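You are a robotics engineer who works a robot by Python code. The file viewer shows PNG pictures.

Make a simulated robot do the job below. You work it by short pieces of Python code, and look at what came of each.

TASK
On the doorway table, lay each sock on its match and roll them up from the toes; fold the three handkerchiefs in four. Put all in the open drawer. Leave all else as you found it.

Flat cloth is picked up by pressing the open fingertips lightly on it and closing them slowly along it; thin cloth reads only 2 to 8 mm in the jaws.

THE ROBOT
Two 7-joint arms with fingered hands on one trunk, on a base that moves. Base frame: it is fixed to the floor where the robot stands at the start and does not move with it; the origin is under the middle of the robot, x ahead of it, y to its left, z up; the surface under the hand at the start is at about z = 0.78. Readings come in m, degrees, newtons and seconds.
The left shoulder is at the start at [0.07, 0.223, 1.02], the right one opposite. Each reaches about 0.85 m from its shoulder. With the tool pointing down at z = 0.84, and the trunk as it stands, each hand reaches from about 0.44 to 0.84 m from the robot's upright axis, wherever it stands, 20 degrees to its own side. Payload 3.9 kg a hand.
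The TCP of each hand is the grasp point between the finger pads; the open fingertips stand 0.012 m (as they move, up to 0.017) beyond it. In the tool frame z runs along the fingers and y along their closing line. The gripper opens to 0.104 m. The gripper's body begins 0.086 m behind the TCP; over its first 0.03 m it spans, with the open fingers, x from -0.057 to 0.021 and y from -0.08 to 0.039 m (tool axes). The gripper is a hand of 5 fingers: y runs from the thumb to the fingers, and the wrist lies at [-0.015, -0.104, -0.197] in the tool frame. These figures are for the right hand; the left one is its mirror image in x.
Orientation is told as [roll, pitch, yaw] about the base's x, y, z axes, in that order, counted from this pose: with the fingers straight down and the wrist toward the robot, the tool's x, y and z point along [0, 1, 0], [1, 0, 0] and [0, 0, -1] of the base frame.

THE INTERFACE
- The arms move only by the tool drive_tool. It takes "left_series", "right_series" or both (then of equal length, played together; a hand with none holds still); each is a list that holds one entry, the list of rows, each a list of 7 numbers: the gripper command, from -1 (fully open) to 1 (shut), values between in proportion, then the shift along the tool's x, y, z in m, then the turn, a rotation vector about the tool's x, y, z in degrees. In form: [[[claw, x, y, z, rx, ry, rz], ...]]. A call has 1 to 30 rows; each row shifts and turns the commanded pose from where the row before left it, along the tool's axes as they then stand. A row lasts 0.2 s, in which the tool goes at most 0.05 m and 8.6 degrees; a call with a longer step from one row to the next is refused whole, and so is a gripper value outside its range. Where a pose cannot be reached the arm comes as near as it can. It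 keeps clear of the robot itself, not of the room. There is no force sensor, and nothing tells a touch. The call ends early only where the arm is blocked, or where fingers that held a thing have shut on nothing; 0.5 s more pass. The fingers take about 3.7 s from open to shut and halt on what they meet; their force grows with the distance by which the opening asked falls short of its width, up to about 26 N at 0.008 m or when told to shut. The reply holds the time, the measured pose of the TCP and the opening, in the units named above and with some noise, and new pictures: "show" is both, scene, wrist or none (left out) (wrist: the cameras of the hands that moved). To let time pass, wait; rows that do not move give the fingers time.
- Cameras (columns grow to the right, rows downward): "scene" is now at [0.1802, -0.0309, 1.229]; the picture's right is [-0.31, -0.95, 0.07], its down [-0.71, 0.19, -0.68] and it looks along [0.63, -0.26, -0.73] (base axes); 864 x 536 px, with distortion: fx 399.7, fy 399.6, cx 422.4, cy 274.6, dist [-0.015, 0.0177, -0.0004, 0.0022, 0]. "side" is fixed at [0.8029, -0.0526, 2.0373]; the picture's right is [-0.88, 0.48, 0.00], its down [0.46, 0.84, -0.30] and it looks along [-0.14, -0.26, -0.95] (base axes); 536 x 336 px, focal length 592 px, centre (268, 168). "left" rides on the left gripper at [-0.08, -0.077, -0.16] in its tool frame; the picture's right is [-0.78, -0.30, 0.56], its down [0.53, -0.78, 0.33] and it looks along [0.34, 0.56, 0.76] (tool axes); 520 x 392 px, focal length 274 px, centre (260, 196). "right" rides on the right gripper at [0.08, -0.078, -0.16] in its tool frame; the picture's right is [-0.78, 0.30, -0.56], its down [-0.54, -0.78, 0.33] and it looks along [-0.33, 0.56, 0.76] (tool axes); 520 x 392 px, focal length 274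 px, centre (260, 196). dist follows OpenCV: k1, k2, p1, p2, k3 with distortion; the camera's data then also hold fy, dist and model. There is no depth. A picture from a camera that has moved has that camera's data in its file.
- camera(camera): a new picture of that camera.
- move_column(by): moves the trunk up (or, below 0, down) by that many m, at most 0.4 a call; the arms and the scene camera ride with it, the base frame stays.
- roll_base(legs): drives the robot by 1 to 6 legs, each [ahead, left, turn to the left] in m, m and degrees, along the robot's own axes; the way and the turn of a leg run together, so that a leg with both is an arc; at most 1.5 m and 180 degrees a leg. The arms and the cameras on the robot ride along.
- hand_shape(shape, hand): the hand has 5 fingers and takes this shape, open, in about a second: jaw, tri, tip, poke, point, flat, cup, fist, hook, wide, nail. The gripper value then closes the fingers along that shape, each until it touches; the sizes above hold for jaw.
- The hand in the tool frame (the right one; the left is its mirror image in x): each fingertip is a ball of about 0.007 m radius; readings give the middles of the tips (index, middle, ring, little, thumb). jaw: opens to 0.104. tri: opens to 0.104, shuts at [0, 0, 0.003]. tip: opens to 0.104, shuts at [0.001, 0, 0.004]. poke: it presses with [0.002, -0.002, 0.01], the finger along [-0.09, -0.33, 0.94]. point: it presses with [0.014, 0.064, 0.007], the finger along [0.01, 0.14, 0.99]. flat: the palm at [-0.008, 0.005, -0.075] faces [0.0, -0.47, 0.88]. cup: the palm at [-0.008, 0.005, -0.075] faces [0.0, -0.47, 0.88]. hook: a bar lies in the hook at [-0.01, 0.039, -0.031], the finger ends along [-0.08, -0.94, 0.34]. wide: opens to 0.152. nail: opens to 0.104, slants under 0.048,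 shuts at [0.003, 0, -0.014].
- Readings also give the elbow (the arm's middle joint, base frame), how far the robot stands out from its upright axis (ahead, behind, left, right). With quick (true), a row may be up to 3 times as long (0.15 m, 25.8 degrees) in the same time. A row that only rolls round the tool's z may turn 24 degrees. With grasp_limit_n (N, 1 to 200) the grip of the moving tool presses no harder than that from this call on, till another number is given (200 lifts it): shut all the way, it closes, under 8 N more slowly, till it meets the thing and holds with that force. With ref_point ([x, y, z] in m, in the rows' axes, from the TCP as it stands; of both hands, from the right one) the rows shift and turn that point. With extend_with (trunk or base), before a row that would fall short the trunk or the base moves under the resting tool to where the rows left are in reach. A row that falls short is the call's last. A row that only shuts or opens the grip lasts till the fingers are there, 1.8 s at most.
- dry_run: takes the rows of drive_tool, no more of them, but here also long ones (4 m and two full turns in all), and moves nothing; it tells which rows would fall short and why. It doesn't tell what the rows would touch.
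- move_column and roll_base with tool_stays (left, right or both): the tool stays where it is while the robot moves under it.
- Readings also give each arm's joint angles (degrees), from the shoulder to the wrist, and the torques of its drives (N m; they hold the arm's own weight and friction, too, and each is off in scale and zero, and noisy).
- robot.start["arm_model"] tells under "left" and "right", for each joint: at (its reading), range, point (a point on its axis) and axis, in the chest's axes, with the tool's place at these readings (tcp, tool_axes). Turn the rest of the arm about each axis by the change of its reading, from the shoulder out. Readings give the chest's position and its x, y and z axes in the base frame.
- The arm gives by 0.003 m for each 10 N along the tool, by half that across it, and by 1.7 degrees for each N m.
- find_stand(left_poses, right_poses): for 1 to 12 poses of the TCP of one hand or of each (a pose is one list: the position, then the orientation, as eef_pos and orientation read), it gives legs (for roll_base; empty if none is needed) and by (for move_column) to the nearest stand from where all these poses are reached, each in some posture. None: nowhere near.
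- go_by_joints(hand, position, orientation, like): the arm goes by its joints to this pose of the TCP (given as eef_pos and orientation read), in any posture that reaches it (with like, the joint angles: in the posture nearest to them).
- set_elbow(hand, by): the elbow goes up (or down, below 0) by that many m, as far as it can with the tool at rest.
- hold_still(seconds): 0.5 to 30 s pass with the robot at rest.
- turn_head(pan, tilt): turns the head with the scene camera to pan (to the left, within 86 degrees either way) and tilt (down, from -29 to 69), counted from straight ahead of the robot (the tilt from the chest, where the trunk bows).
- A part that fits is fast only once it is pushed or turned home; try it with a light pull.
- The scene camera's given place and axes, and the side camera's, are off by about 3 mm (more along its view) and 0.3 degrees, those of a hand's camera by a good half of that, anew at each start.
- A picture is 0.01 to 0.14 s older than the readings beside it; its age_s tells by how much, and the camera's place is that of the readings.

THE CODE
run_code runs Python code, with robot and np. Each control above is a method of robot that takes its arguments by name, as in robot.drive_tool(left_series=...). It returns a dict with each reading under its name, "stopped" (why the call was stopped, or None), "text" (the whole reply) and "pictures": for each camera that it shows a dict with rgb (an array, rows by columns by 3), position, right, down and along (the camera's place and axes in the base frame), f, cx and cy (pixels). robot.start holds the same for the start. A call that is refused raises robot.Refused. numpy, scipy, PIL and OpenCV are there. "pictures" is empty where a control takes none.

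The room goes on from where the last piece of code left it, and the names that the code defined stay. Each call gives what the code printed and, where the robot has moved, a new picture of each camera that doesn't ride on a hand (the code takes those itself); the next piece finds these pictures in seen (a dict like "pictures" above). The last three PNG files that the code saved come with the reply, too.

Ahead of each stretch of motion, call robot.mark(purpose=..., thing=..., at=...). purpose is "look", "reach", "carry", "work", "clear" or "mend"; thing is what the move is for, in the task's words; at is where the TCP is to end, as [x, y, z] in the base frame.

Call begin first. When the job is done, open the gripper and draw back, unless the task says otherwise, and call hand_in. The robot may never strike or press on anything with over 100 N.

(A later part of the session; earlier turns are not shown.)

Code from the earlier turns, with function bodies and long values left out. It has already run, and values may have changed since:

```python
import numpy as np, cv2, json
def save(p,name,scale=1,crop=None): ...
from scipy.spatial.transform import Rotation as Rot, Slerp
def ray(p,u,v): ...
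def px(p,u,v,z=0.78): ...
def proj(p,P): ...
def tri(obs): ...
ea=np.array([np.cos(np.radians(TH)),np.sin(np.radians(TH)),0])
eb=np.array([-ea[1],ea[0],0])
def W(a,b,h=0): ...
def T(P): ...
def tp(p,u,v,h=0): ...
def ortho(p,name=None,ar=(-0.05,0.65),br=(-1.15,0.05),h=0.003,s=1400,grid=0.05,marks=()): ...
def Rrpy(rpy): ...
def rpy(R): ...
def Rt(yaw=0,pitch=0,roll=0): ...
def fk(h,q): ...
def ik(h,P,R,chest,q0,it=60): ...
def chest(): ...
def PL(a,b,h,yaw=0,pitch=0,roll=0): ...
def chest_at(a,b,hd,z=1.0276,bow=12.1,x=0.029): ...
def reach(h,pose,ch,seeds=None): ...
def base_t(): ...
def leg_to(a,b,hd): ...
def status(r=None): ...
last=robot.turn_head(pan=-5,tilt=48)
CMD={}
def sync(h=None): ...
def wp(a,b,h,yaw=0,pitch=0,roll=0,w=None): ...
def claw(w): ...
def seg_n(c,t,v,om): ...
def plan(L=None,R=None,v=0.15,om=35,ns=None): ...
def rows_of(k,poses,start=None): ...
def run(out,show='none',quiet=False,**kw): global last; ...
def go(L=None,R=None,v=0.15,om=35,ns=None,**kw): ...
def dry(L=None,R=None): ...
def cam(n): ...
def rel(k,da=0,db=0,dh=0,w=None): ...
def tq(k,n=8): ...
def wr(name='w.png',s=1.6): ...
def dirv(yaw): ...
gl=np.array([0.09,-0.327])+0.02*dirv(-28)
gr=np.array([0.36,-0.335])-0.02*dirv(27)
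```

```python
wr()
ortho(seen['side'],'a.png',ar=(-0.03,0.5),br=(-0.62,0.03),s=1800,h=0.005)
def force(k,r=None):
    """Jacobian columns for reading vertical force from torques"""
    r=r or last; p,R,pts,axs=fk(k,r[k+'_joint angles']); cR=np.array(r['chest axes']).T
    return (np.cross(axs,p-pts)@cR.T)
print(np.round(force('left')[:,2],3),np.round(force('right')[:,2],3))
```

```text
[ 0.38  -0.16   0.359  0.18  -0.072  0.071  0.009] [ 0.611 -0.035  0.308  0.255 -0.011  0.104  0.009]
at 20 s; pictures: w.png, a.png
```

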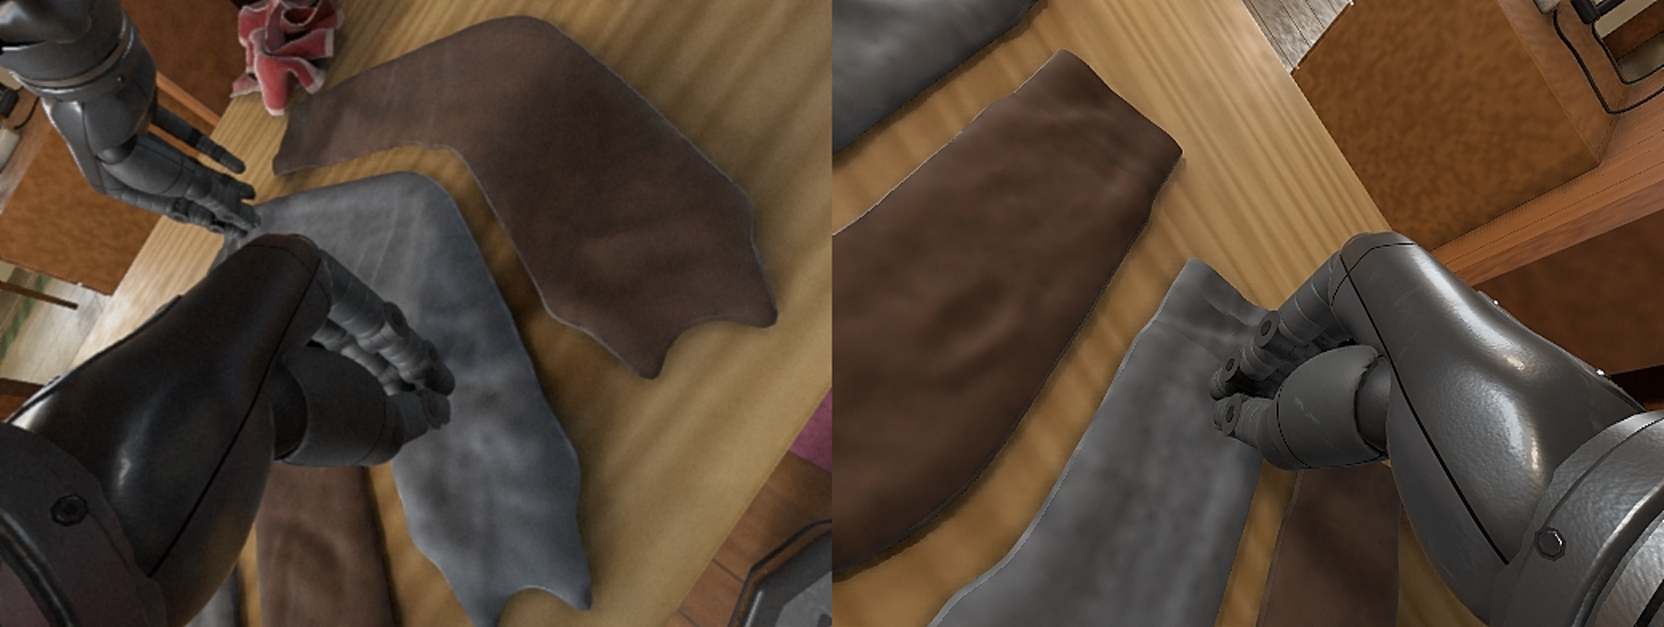

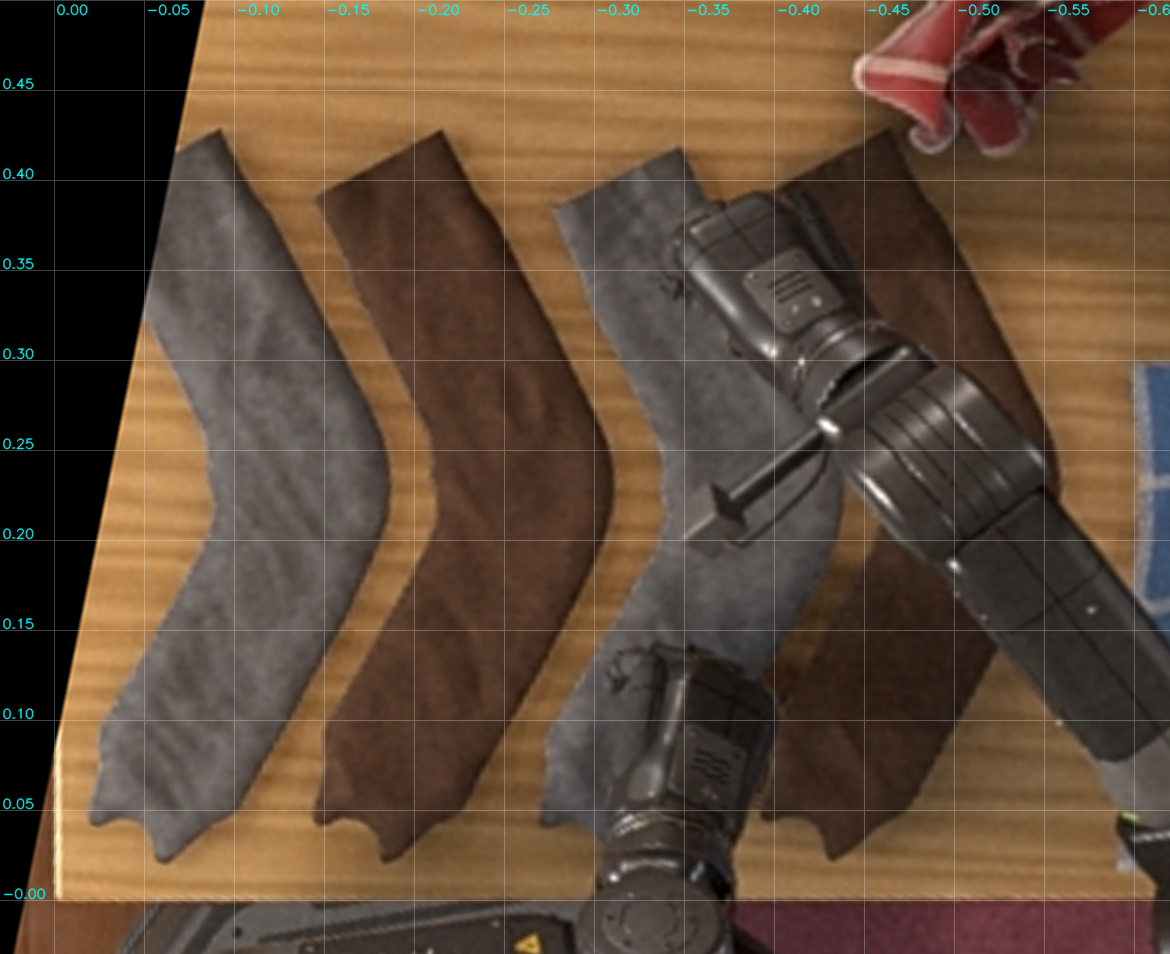

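```python
robot.mark(purpose='mend',thing='grey sock',at=list(W(0.092,-0.328,0.01)))
GL=(0.092,-0.328); GR=(0.351,-0.339)
go(L=[wp(*GL,0.03,-28,w=0.07),wp(*GL,0.011,-28)],R=[wp(*GR,0.03,27,w=0.07),wp(*GR,0.011,27)],v=0.06,ns=[11,0])
hL=hR=0.011
e0={k:T(last[k+'_eef_pos'])[2]-0.011 for k in ('left','right')}
for i in range(3):
    eL=T(last['left_eef_pos'])[2]-hL; eR=T(last['right_eef_pos'])[2]-hR
    if eL>0.0033 and eR>0.0038: break
    if eL<=0.0033: hL-=0.0025
    if eR<=0.0038: hR-=0.0025
    go(L=[wp(*GL,hL,-28)],R=[wp(*GR,hR,27)],v=0.02)
print(hL,hR,last['left_fingertips'],last['right_fingertips'])
wr()
```

```text
t 23.2 left abh [ 0.0916 -0.3275  0.0132] err mm [-0.4  0.5  2.2] deg 0.4 w 0.0708 tq [12.06, -1.61, 6.1, 3.86, -0.24, 0.44, -0.04]
t 23.2 right abh [ 0.3512 -0.3395  0.0133] err mm [ 0.2 -0.5  2.3] deg 0.2 w 0.0696 tq [14.37, 0.76, 4.52, 3.0, -0.02, 0.5, 0.06]
t 23.9 left abh [ 0.0921 -0.3278  0.0126] err mm [0.1 0.2 4.1] deg 0.5 w 0.0688 tq [11.19, -1.72, 4.69, 2.8, 0.22, 0.01, -0.09]
t 23.9 right abh [ 0.3512 -0.3395  0.0128] err mm [ 0.2 -0.5  4.3] deg 0.4 w 0.0696 tq [12.91, 0.23, 3.34, 2.39, 0.25, 0.09, 0.02]
0.008499999999999999 0.008499999999999999 [[-0.0066, 0.0419, 0.0032], [0.011, 0.0418, 0.0026], [0.0265, 0.0428, 0.0005], [0.0429, 0.0439, -0.0127], [0.0, -0.0424, 0.0031]] [[0.0068, 0.0416, 0.0041], [-0.0109, 0.0421, 0.0035], [-0.0269, 0.0418, 0.0], [-0.0431, 0.0438, -0.0132], [0.0001, -0.0437, 0.003]]
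at 24 s; pictures: scene, side, w.png
```

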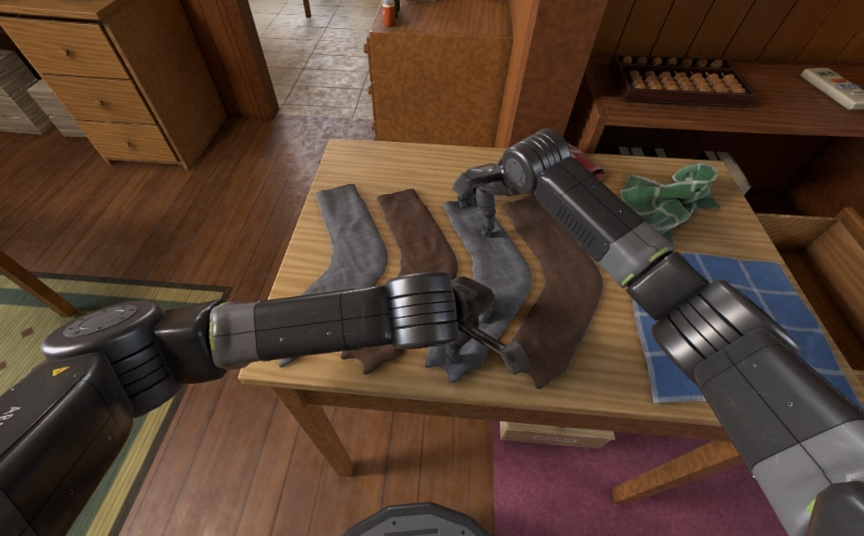

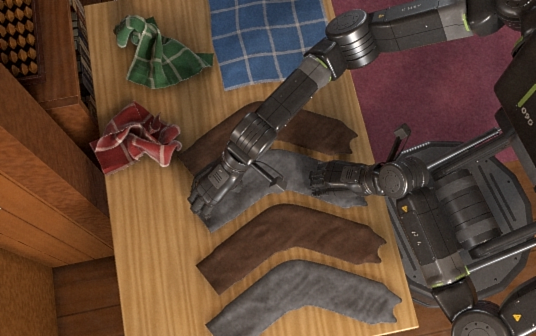

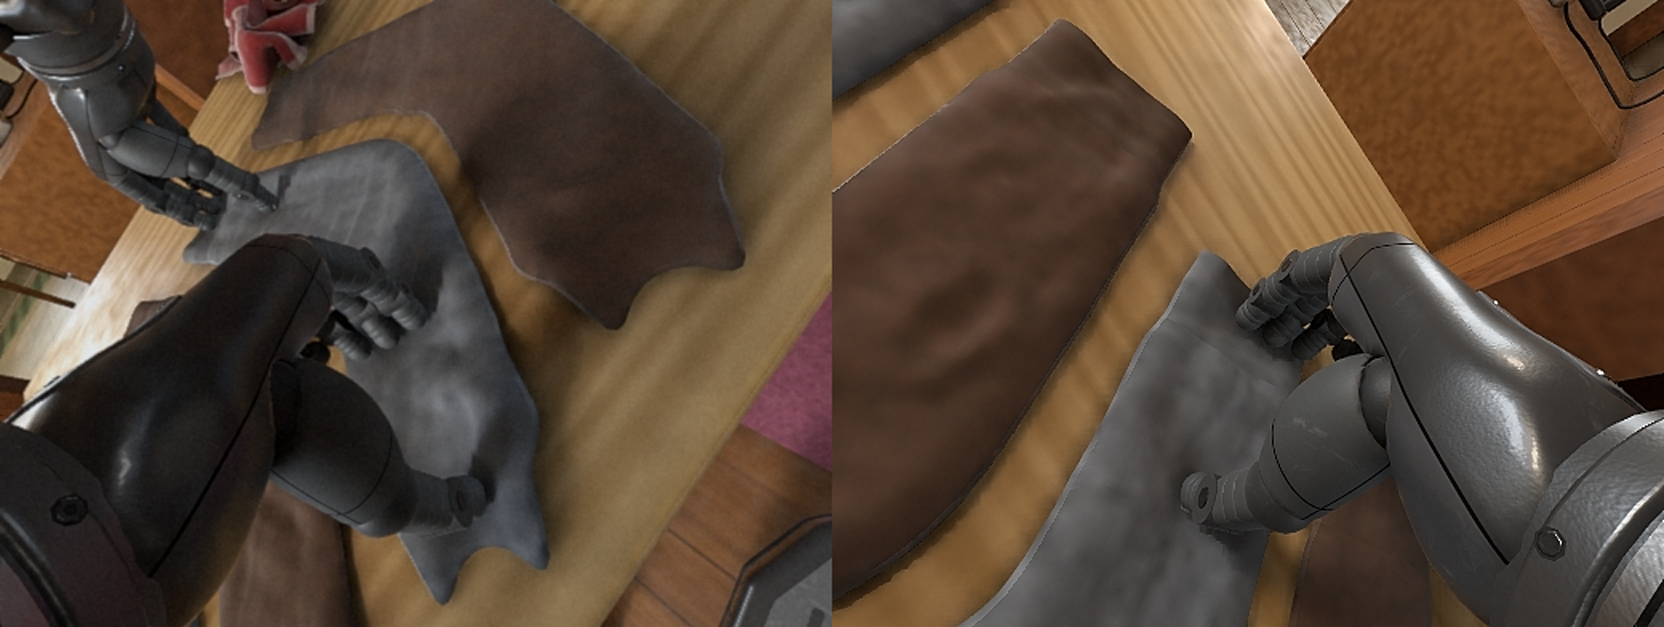

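```python
hL=hR=0.009
gl=np.array(GL)+0.014*dirv(-28); gr=np.array(GR)-0.014*dirv(27)
go(L=[wp(*gl,hL,-28,w=0.03)],R=[wp(*gr,hR,27,w=0.03)],ns=[9],grasp_limit_n=20)
wr('w1.png')
```

```text
t 26.3 left abh [ 0.1054 -0.334   0.0117] err mm [1.  0.6 2.7] deg 0.3 w 0.0216 tq [12.94, -2.13, 6.03, 4.2, -0.13, 0.23, -0.03]
t 26.3 right abh [ 0.3385 -0.3452  0.0117] err mm [-0.1  0.2  2.7] deg 0.2 w 0.0228 tq [14.24, 1.97, 4.81, 3.28, 0.06, 0.18, 0.03]
at 26 s; pictures: scene, side, w1.png
```

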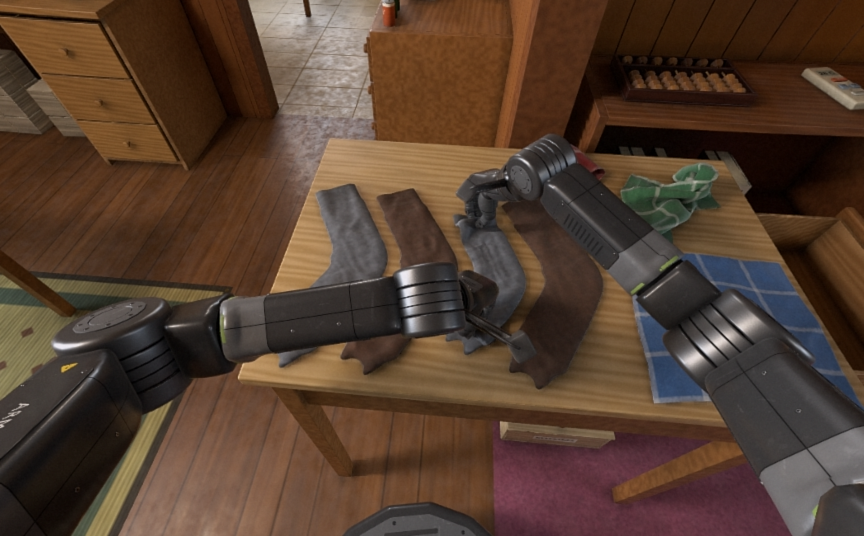

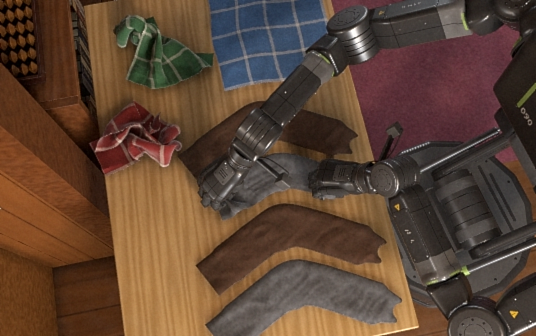

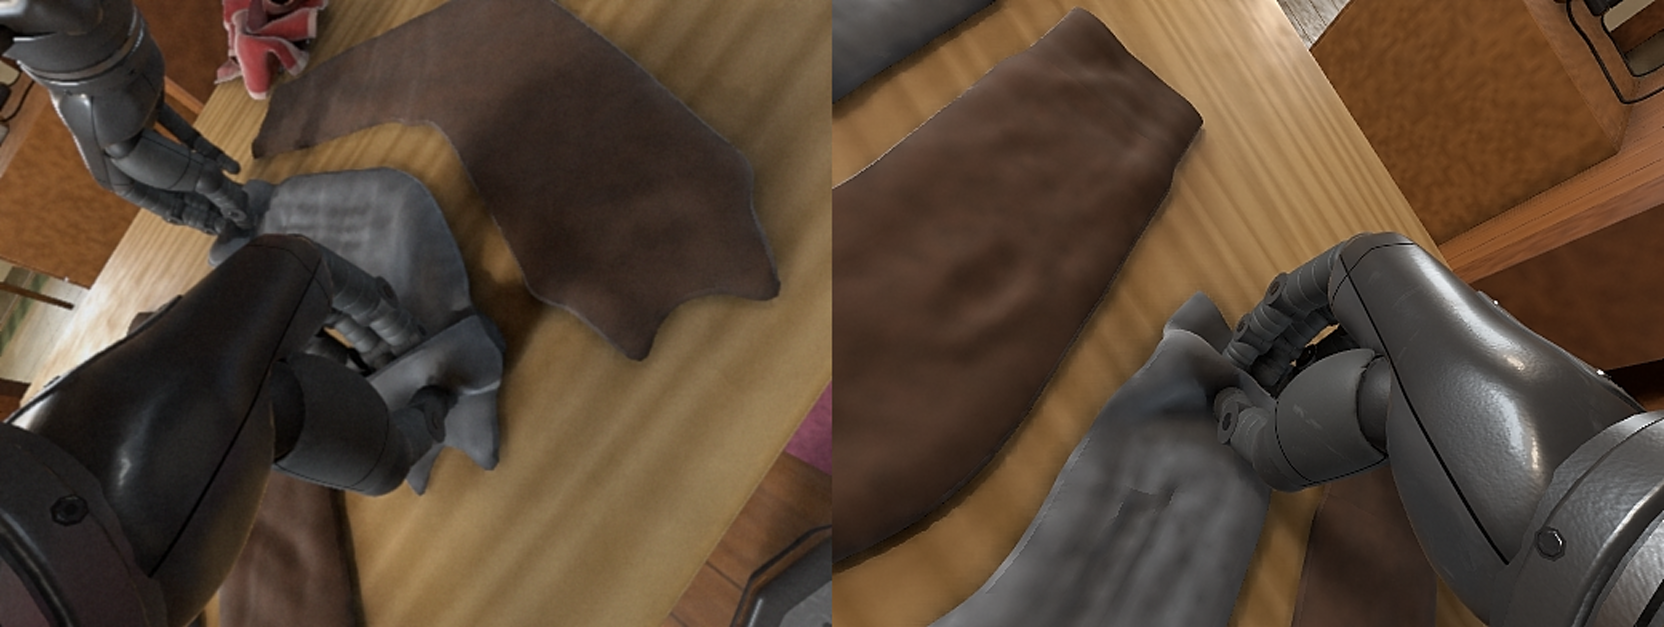

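```python
gl=np.array(GL)+0.024*dirv(-28); gr=np.array(GR)-0.024*dirv(27)
go(L=[wp(*gl,0.0095,-28,w=0.0),None],R=[wp(*gr,0.0095,27,w=0.0),None],ns=[5,2],grasp_limit_n=15)
robot.mark(purpose='carry',thing='grey sock',at=list(W(gl[0],gl[1]+0.25,0.03)))
go(L=[wp(*gl,0.03,-28),wp(gl[0],gl[1]+0.01,0.11,-28)],R=[wp(*gr,0.03,27),wp(gr[0],gr[1]+0.01,0.11,27,-3)],v=[0.05,0.1])
wr()
```

```text
t 29.0 left abh [ 0.1135 -0.3391  0.0123] err mm [0.3 0.2 2.8] deg 0.4 w 0.008 tq [13.47, -1.5, 6.03, 3.79, -0.36, 0.21, -0.02]
t 29.0 right abh [ 0.3298 -0.3502  0.0126] err mm [ 0.2 -0.3  3.1] deg 0.2 w 0.0096 tq [12.79, 1.89, 4.18, 2.71, 0.08, 0.14, 0.01]
t 31.1 left abh [ 0.1136 -0.3292  0.1105] err mm [0.4 0.1 0.5] deg 0.2 w 0.0056 tq [15.49, -2.15, 7.9, 3.39, -0.66, 0.56, -0.04]
t 31.1 right abh [ 0.3288 -0.3404  0.1111] err mm [-0.8 -0.5  1.1] deg 0.2 w 0.0084 tq [15.99, 2.0, 6.51, 3.39, -0.12, 0.81, 0.03]
at 31 s; pictures: scene, side, w.png
```

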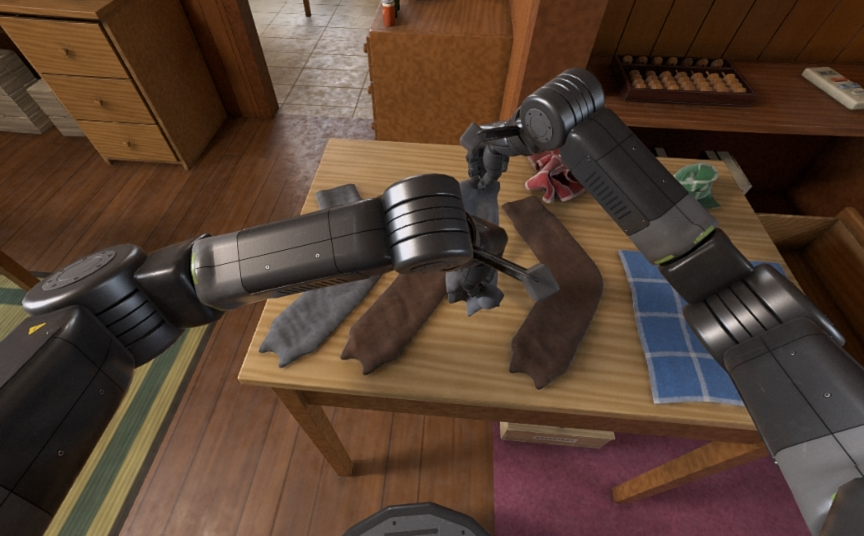

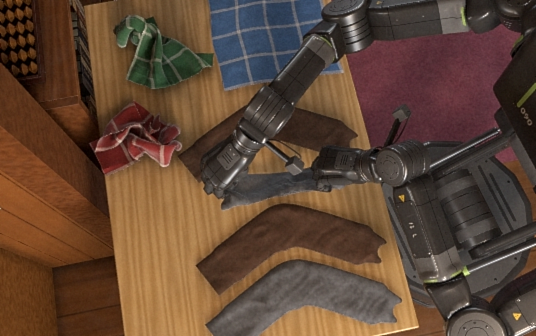

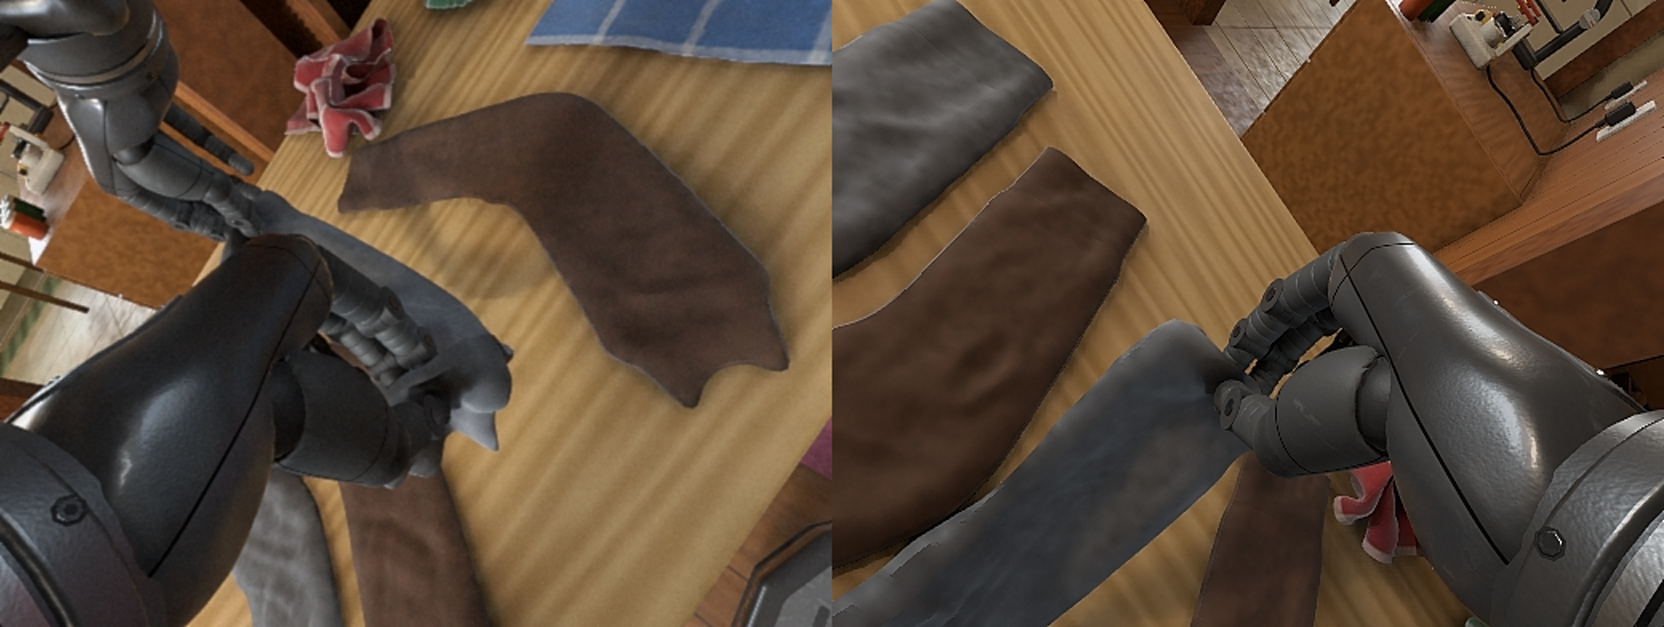

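```python
fl=np.array([0.113,-0.089]); fr=np.array([0.336,-0.095])
arc=[(-0.2,0.155),(-0.092,0.145),(-0.09,0.12),(-0.07,0.102),(-0.04,0.085),(-0.015,0.06),(-0.002,0.04)]
arc[0]=(-0.215,0.15)
Lw=[wp(fl[0],fl[1]+d,h,-28) for d,h in arc]; Rw=[wp(fr[0],fr[1]+d,h,27,-3) for d,h in arc]
dry(Lw,Rw)
go(L=Lw[:3],R=Rw[:3],v=[0.12,0.12,0.08])
wr('w1.png')
ortho(cam('side'),'a.png',ar=(-0.03,0.5),br=(-0.42,0.03),s=1500,h=0.01)
```

```text
every row is in reach
left fingertips at the last pose, as now bent (base frame): [[0.59, -0.081, 0.816], [0.602, -0.07, 0.817], [0.611, -0.055, 0.82], [0.623, -0.046, 0.832], [0.583, -0.067, 0.819]]
right fingertips at the last pose, as now bent (base frame): [[0.808, -0.135, 0.818], [0.81, -0.152, 0.818], [0.81, -0.169, 0.821], [0.814, -0.185, 0.833], [0.795, -0.142, 0.82]]
t 34.7 left abh [ 0.1139 -0.1785  0.1198] err mm [ 0.9  0.5 -0.2] deg 0.3 w 0.0056 tq [15.02, 0.19, 7.69, 2.88, -0.6, 0.6, 0.01]
t 34.7 right abh [ 0.3358 -0.1851  0.1217] err mm [-0.2 -0.1  1.7] deg 0.3 w 0.0088 tq [17.22, -0.89, 5.33, 4.04, -0.23, 0.71, 0.01]
at 35 s; pictures: scene, side, w1.png, a.png
```

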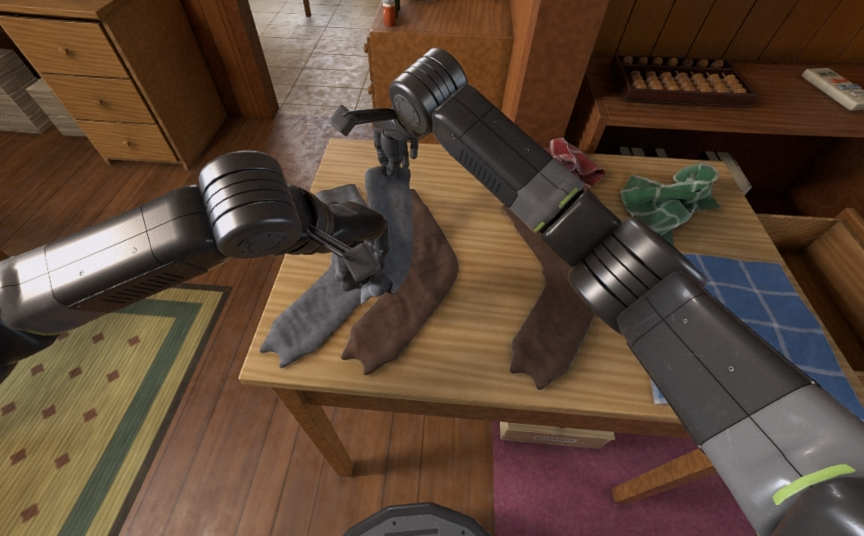

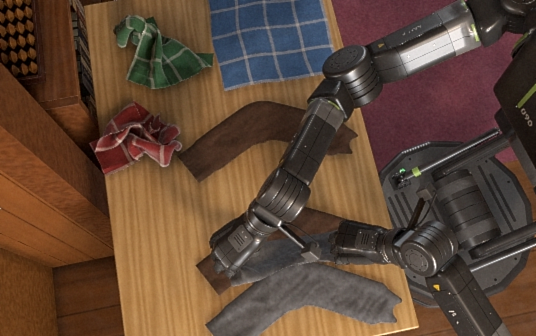

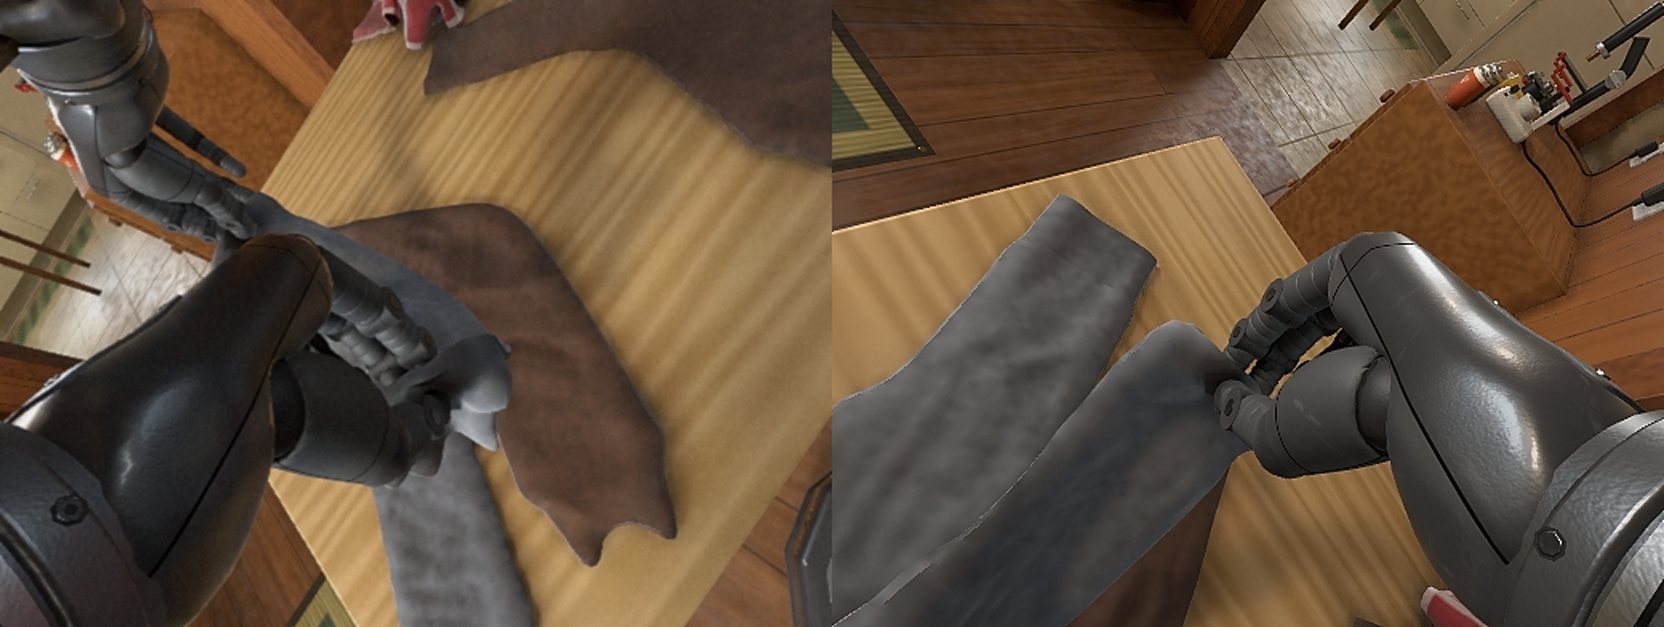

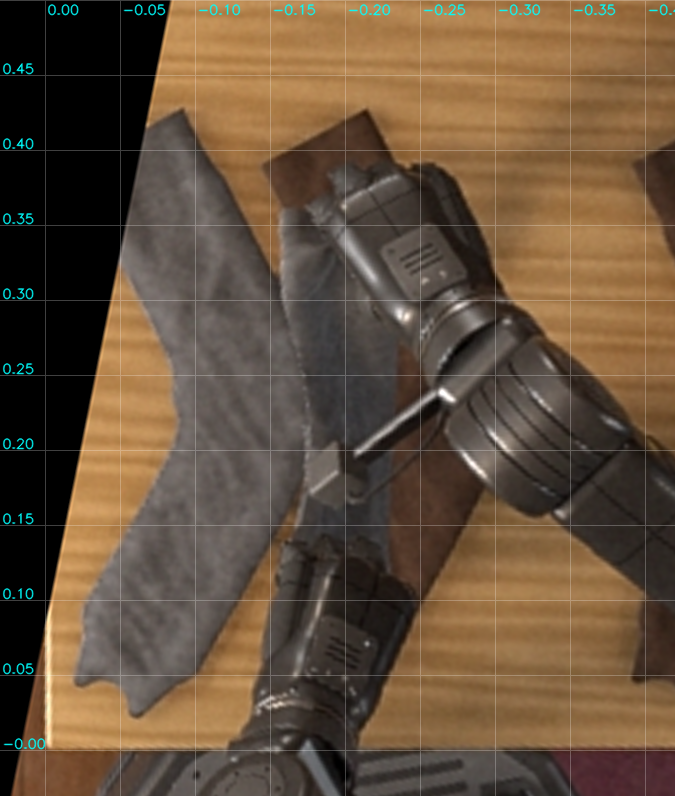

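```python
arc=[(-0.046,0.108),(-0.04,0.088),(-0.016,0.062),(0.0,0.036)]
Lw=[wp(fl[0],fl[1]+d,h,-28) for d,h in arc]; Rw=[wp(fr[0],fr[1]+d,h,27,-3) for d,h in arc]
go(L=Lw,R=Rw,v=0.08)
wr('w1.png')
ortho(cam('side'),'a.png',ar=(-0.03,0.5),br=(-0.42,0.03),s=1500,h=0.015)
```

```text
t 37.9 left abh [ 0.1133 -0.0884  0.0361] err mm [0.3 0.6 0.1] deg 0.3 w 0.0056 tq [13.41, 2.84, 7.95, 3.95, -0.36, 0.74, -0.01]
t 37.9 right abh [ 0.3352 -0.0957  0.0365] err mm [-0.8 -0.7  0.5] deg 0.3 w 0.0088 tq [18.72, -2.97, 4.5, 2.99, -0.2, 0.71, 0.04]
at 38 s; pictures: scene, side, w1.png, a.png
```

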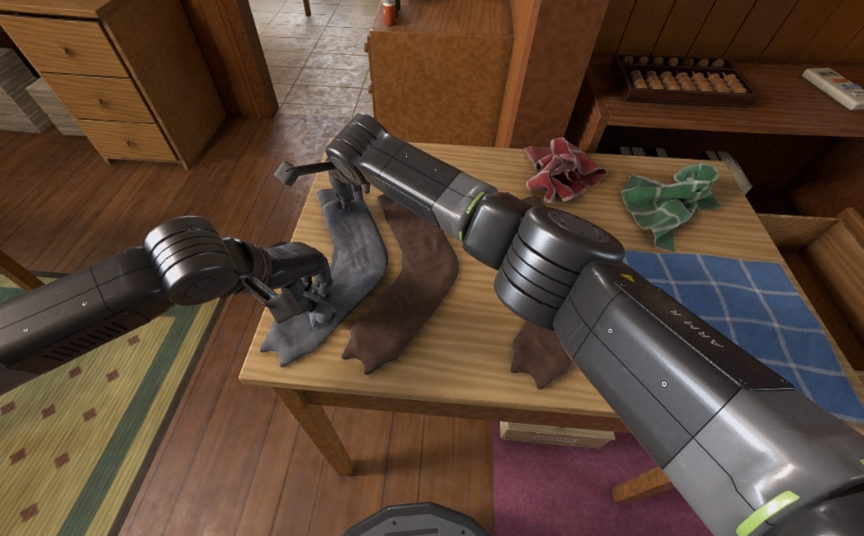

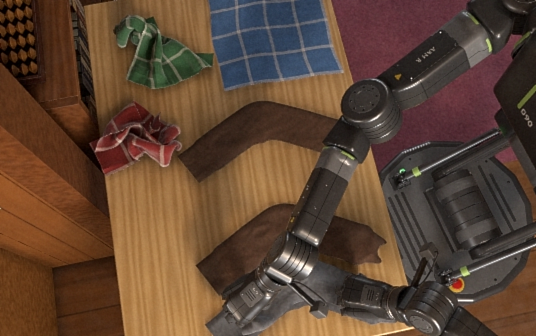

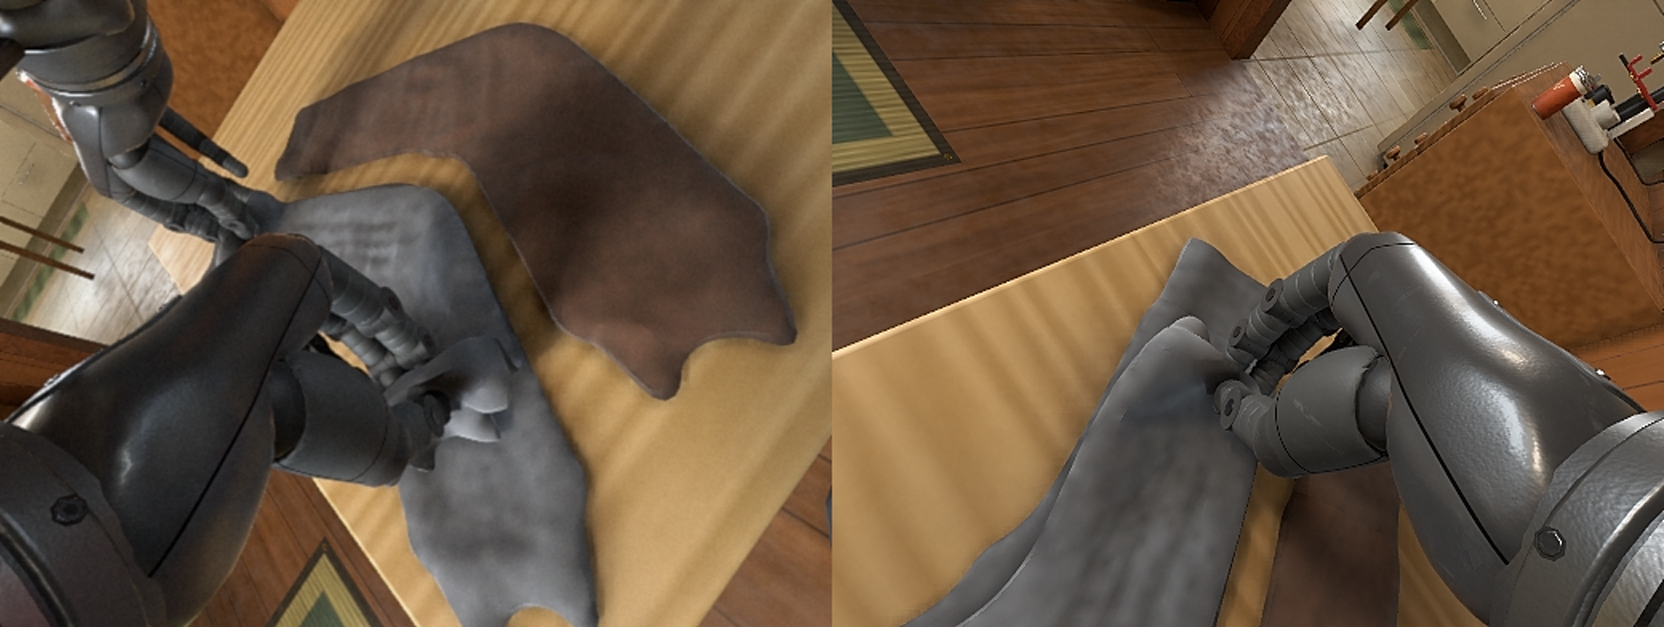

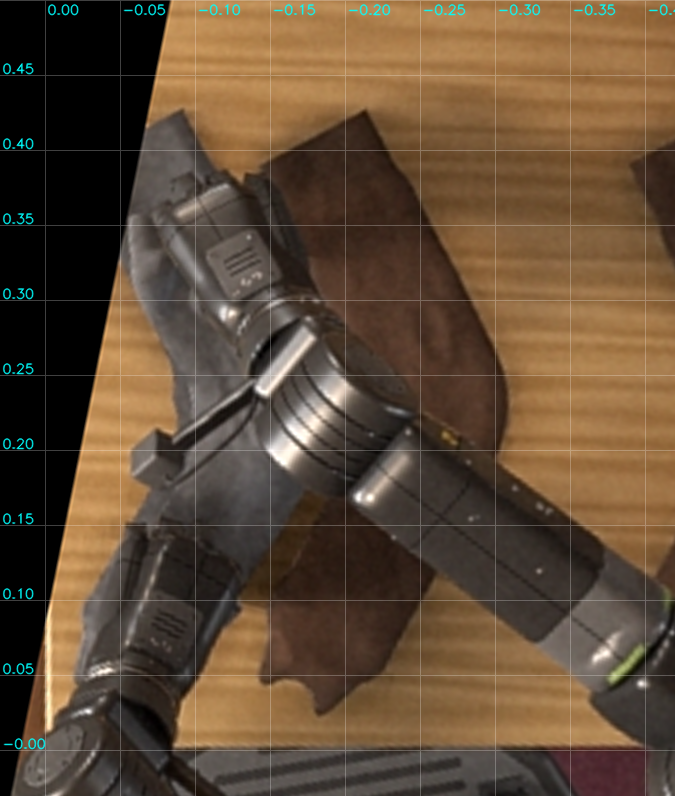

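```python
robot.mark(purpose='clear',thing='grey sock',at=list(W(0.09,-0.08,0.08)))
fl2=fl-0.026*dirv(-28); fr2=fr+0.026*dirv(27)
go(L=[wp(*fl,0.021,-28),wp(*fl2,0.02,-28,w=0.07)],R=[wp(*fr,0.021,27,-2),wp(*fr2,0.02,27,-2,w=0.07)],v=0.05,ns=[0,13])
wr('w1.png')
```

```text
t 40.6 left abh [ 0.0977 -0.0808  0.0197] err mm [ 7.7 -4.  -0.3] deg 0.3 w 0.0464 tq [12.85, 3.48, 7.75, 3.94, -0.3, 0.73, -0.02]
t 40.6 right abh [ 0.349  -0.088   0.0206] err mm [-10.1  -4.8   0.6] deg 0.2 w 0.046 tq [18.34, -2.38, 1.27, 2.05, -0.18, 0.69, 0.1]
at 41 s; pictures: scene, side, w1.png
```

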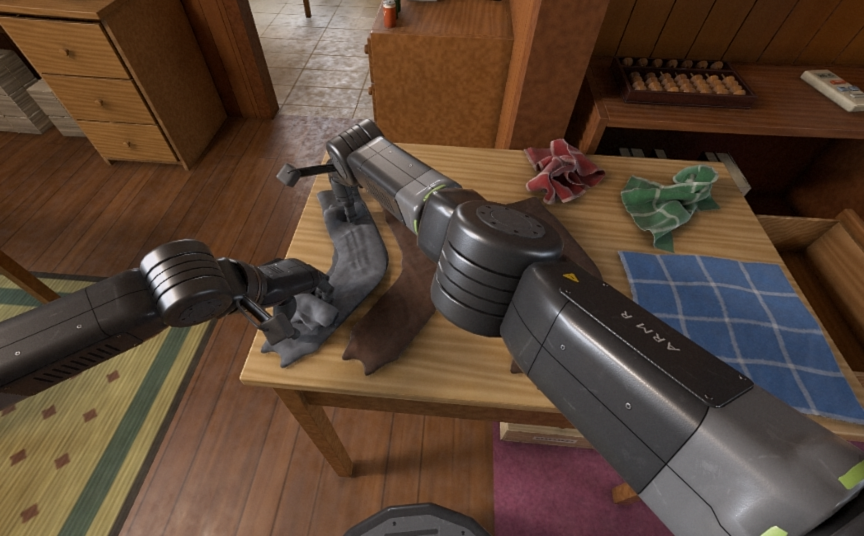

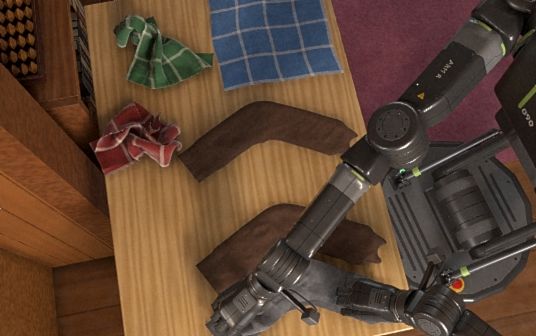

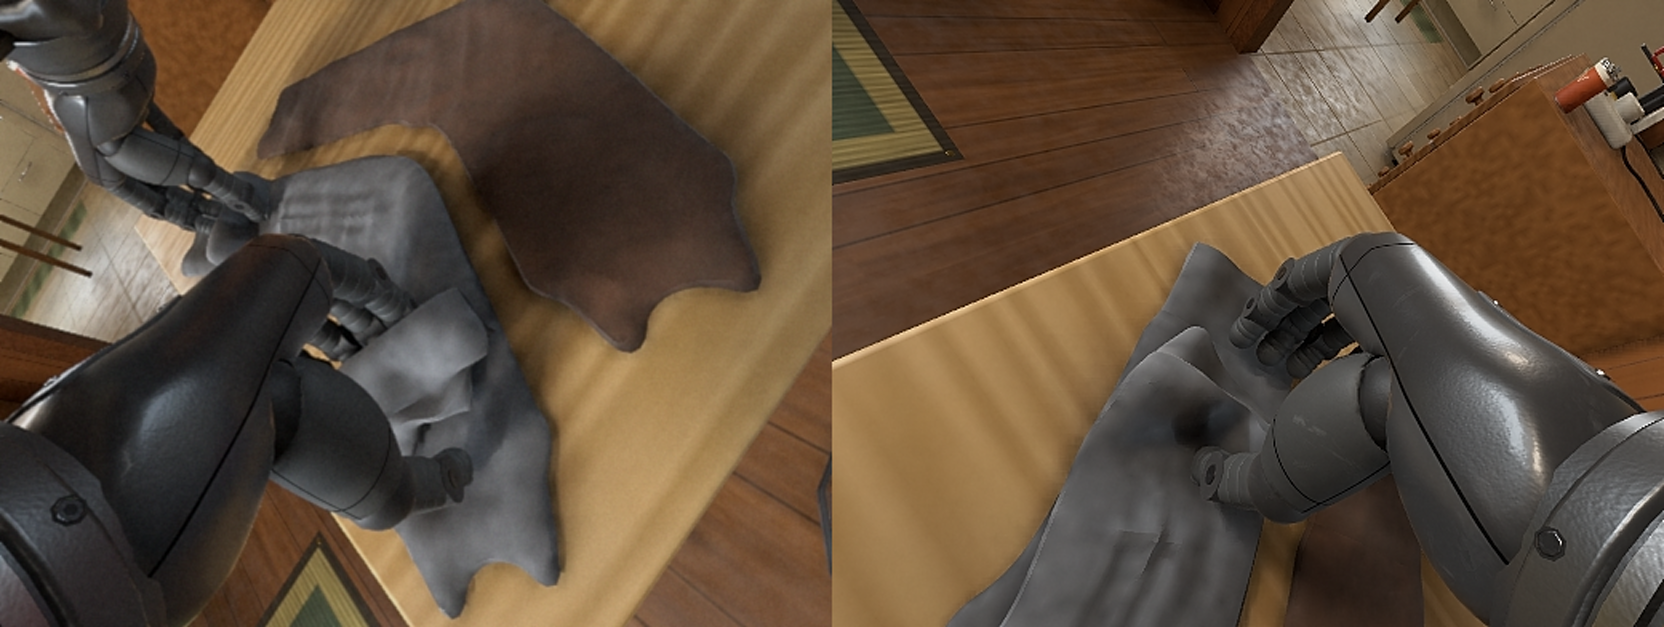

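```python
print(last['text'])
save(cam('scene'),'a.png',5,crop=(230,160,470,380))
```

```text
time: 40.6
left_eef_pos: [0.5761, -0.0564, 0.7997]
left_orientation: [-0.3, 0.0, -45.5]
left_width: 0.0464
left_shape: jaw
left_fingertips: [[-0.0056, 0.0307, 0.004], [0.0107, 0.0312, 0.0036], [0.0265, 0.0308, -0.0001], [0.043, 0.034, -0.0121], [0.0004, -0.032, 0.0027]]
left_joint angles: [56.3, 51.0, -69.5, 116.2, 49.0, -57.2, 27.6]
left_joint torques: [12.85, 3.48, 7.75, 3.94, -0.3, 0.73, -0.02]
left_elbow: [0.384, 0.302, 1.002]
right_eef_pos: [0.8136, -0.1389, 0.8006]
right_orientation: [0.0, -2.2, 9.5]
right_width: 0.046
right_shape: jaw
right_fingertips: [[0.0059, 0.0313, 0.0044], [-0.0107, 0.0312, 0.0041], [-0.0274, 0.0313, 0.0005], [-0.0426, 0.0333, -0.0124], [-0.0002, -0.032, 0.0031]]
right_joint angles: [79.3, -20.4, -74.5, 8.5, 56.1, -41.0, 17.9]
right_joint torques: [18.34, -2.38, 1.27, 2.05, -0.18, 0.69, 0.1]
right_elbow: [0.422, -0.265, 1.06]
right hand out of reach, approached as far as the arm can: row 11 (row 11: the arm is stretched; short by 0.003 m and 0.0 degrees)
left joints allow a turn about the tool's z of: [150.0, -120.0]
right joints allow a turn about the tool's z of: [0.0, 0.0]
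trunk travel left (down, up): [-0.248, 0.143]
robot x, y, heading: [0.1152, -0.1318, -7.5]
stands out: [0.76, 0.39, 0.54, 0.29]
chest position: [0.1076, -0.1285, 1.1343]
chest axes: [[0.9883, -0.1328, -0.0755], [0.1331, 0.9911, -0.0019], [0.0751, -0.0082, 0.9971]]
head pan, tilt: [-5.1, 48.0]
at 41 s; pictures: a.png
```

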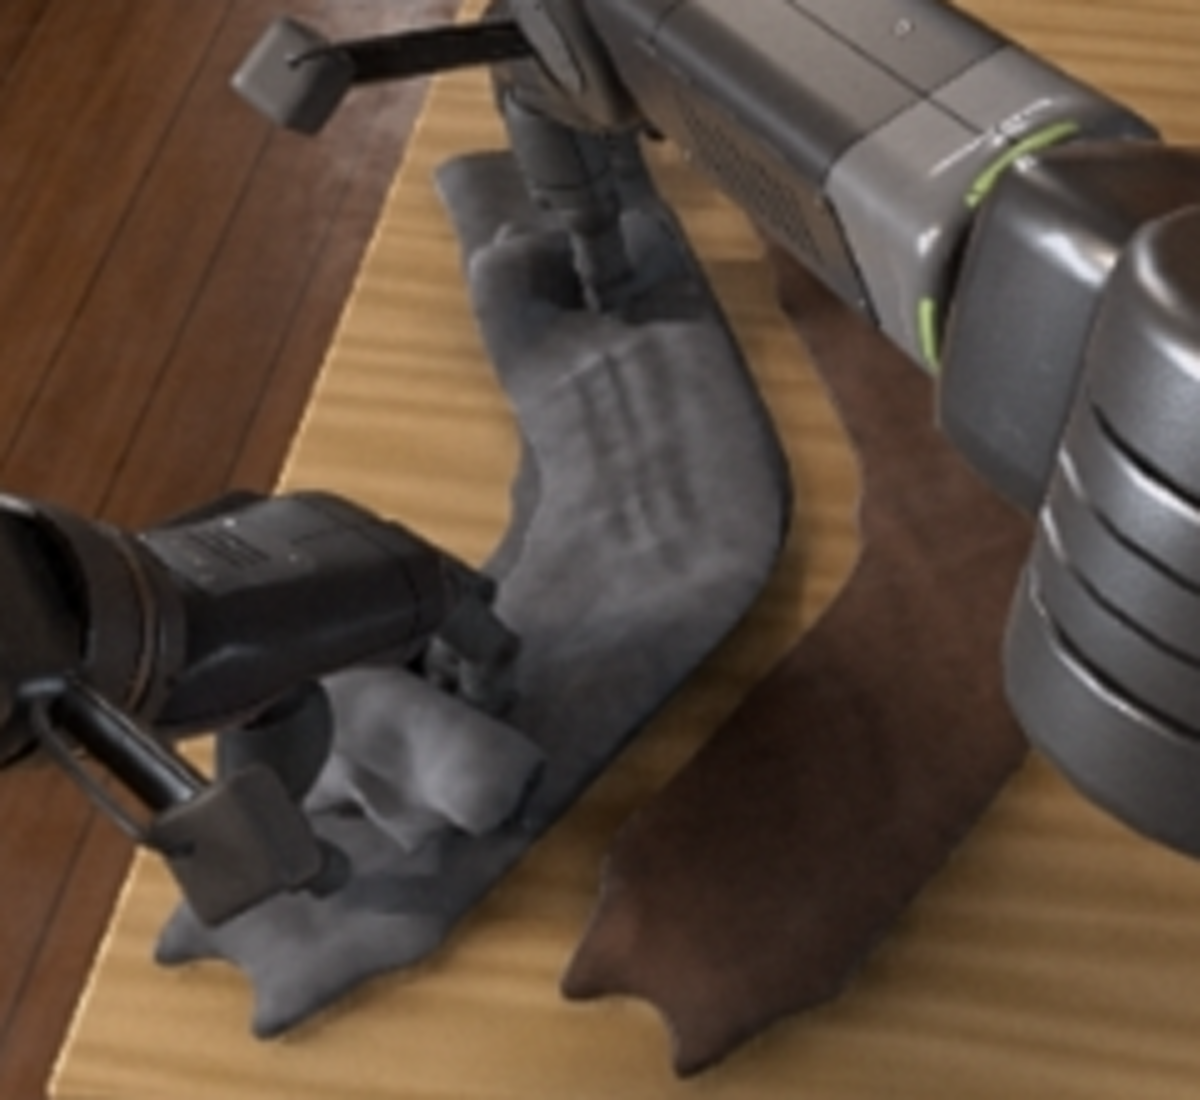

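```python
def run(out,show='none',quiet=False,**kw):
    global last
    n=len(list(out.values())[0]); nch=int(np.ceil(n/30)); per=int(np.ceil(n/nch))
    for i in range(0,n,per):
        args={k+'_series':[rows_of(k,out[k][i:i+per])] for k in out}
        last=robot.drive_tool(**args,show=show if i+per>=n else 'none',**kw)
        for k in out: CMD[k]=list(out[k][min(n,i+per)-1])
        odd=[l for l in last['text'].split('\n') if 'row' in l or 'reach' in l]
        if last['stopped'] or odd:
            print('STOPPED',last['stopped'],odd,'chunk from',i)
            for k in out: sync(k)
            status(); raise RuntimeError('stopped')
    if not quiet:
        for k in out:
            e=T(last[k+'_eef_pos'])-T(CMD[k][0]); er=np.degrees(Rot.from_matrix(Rrpy(last[k+'_orientation'])@CMD[k][1].T).magnitude())
            print('t %.1f'%last['time'],k,'abh',np.round(T(last[k+'_eef_pos']),4),'err mm',np.round(e*1000,1),'deg %.1f'%er,'w',last[k+'_width'],'tq',last[k+'_joint torques'])
    return last
sync(); CMD['left'][2]=0.047; CMD['right'][2]=0.047
go(L=[wp(0.097,-0.081,0.06,-28)],R=[wp(0.345,-0.09,0.06,27,-6)],v=0.08)
wr('w1.png'); PS=cam('scene'); PLc=cam('left'); PRc=cam('right')
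save(PS,'a.png',5,crop=(230,160,470,380))
```

```text
t 41.7 left abh [ 0.0966 -0.0809  0.0598] err mm [-0.4  0.1 -0.2] deg 0.2 w 0.0476 tq [13.15, 2.59, 7.71, 3.33, -0.37, 0.73, -0.03]
t 41.7 right abh [ 0.3446 -0.0908  0.0597] err mm [-0.4 -0.8 -0.3] deg 0.3 w 0.0468 tq [17.91, -2.1, 4.62, 1.43, -0.31, 0.7, 0.04]
at 42 s; pictures: scene, side, w1.png, a.png
```

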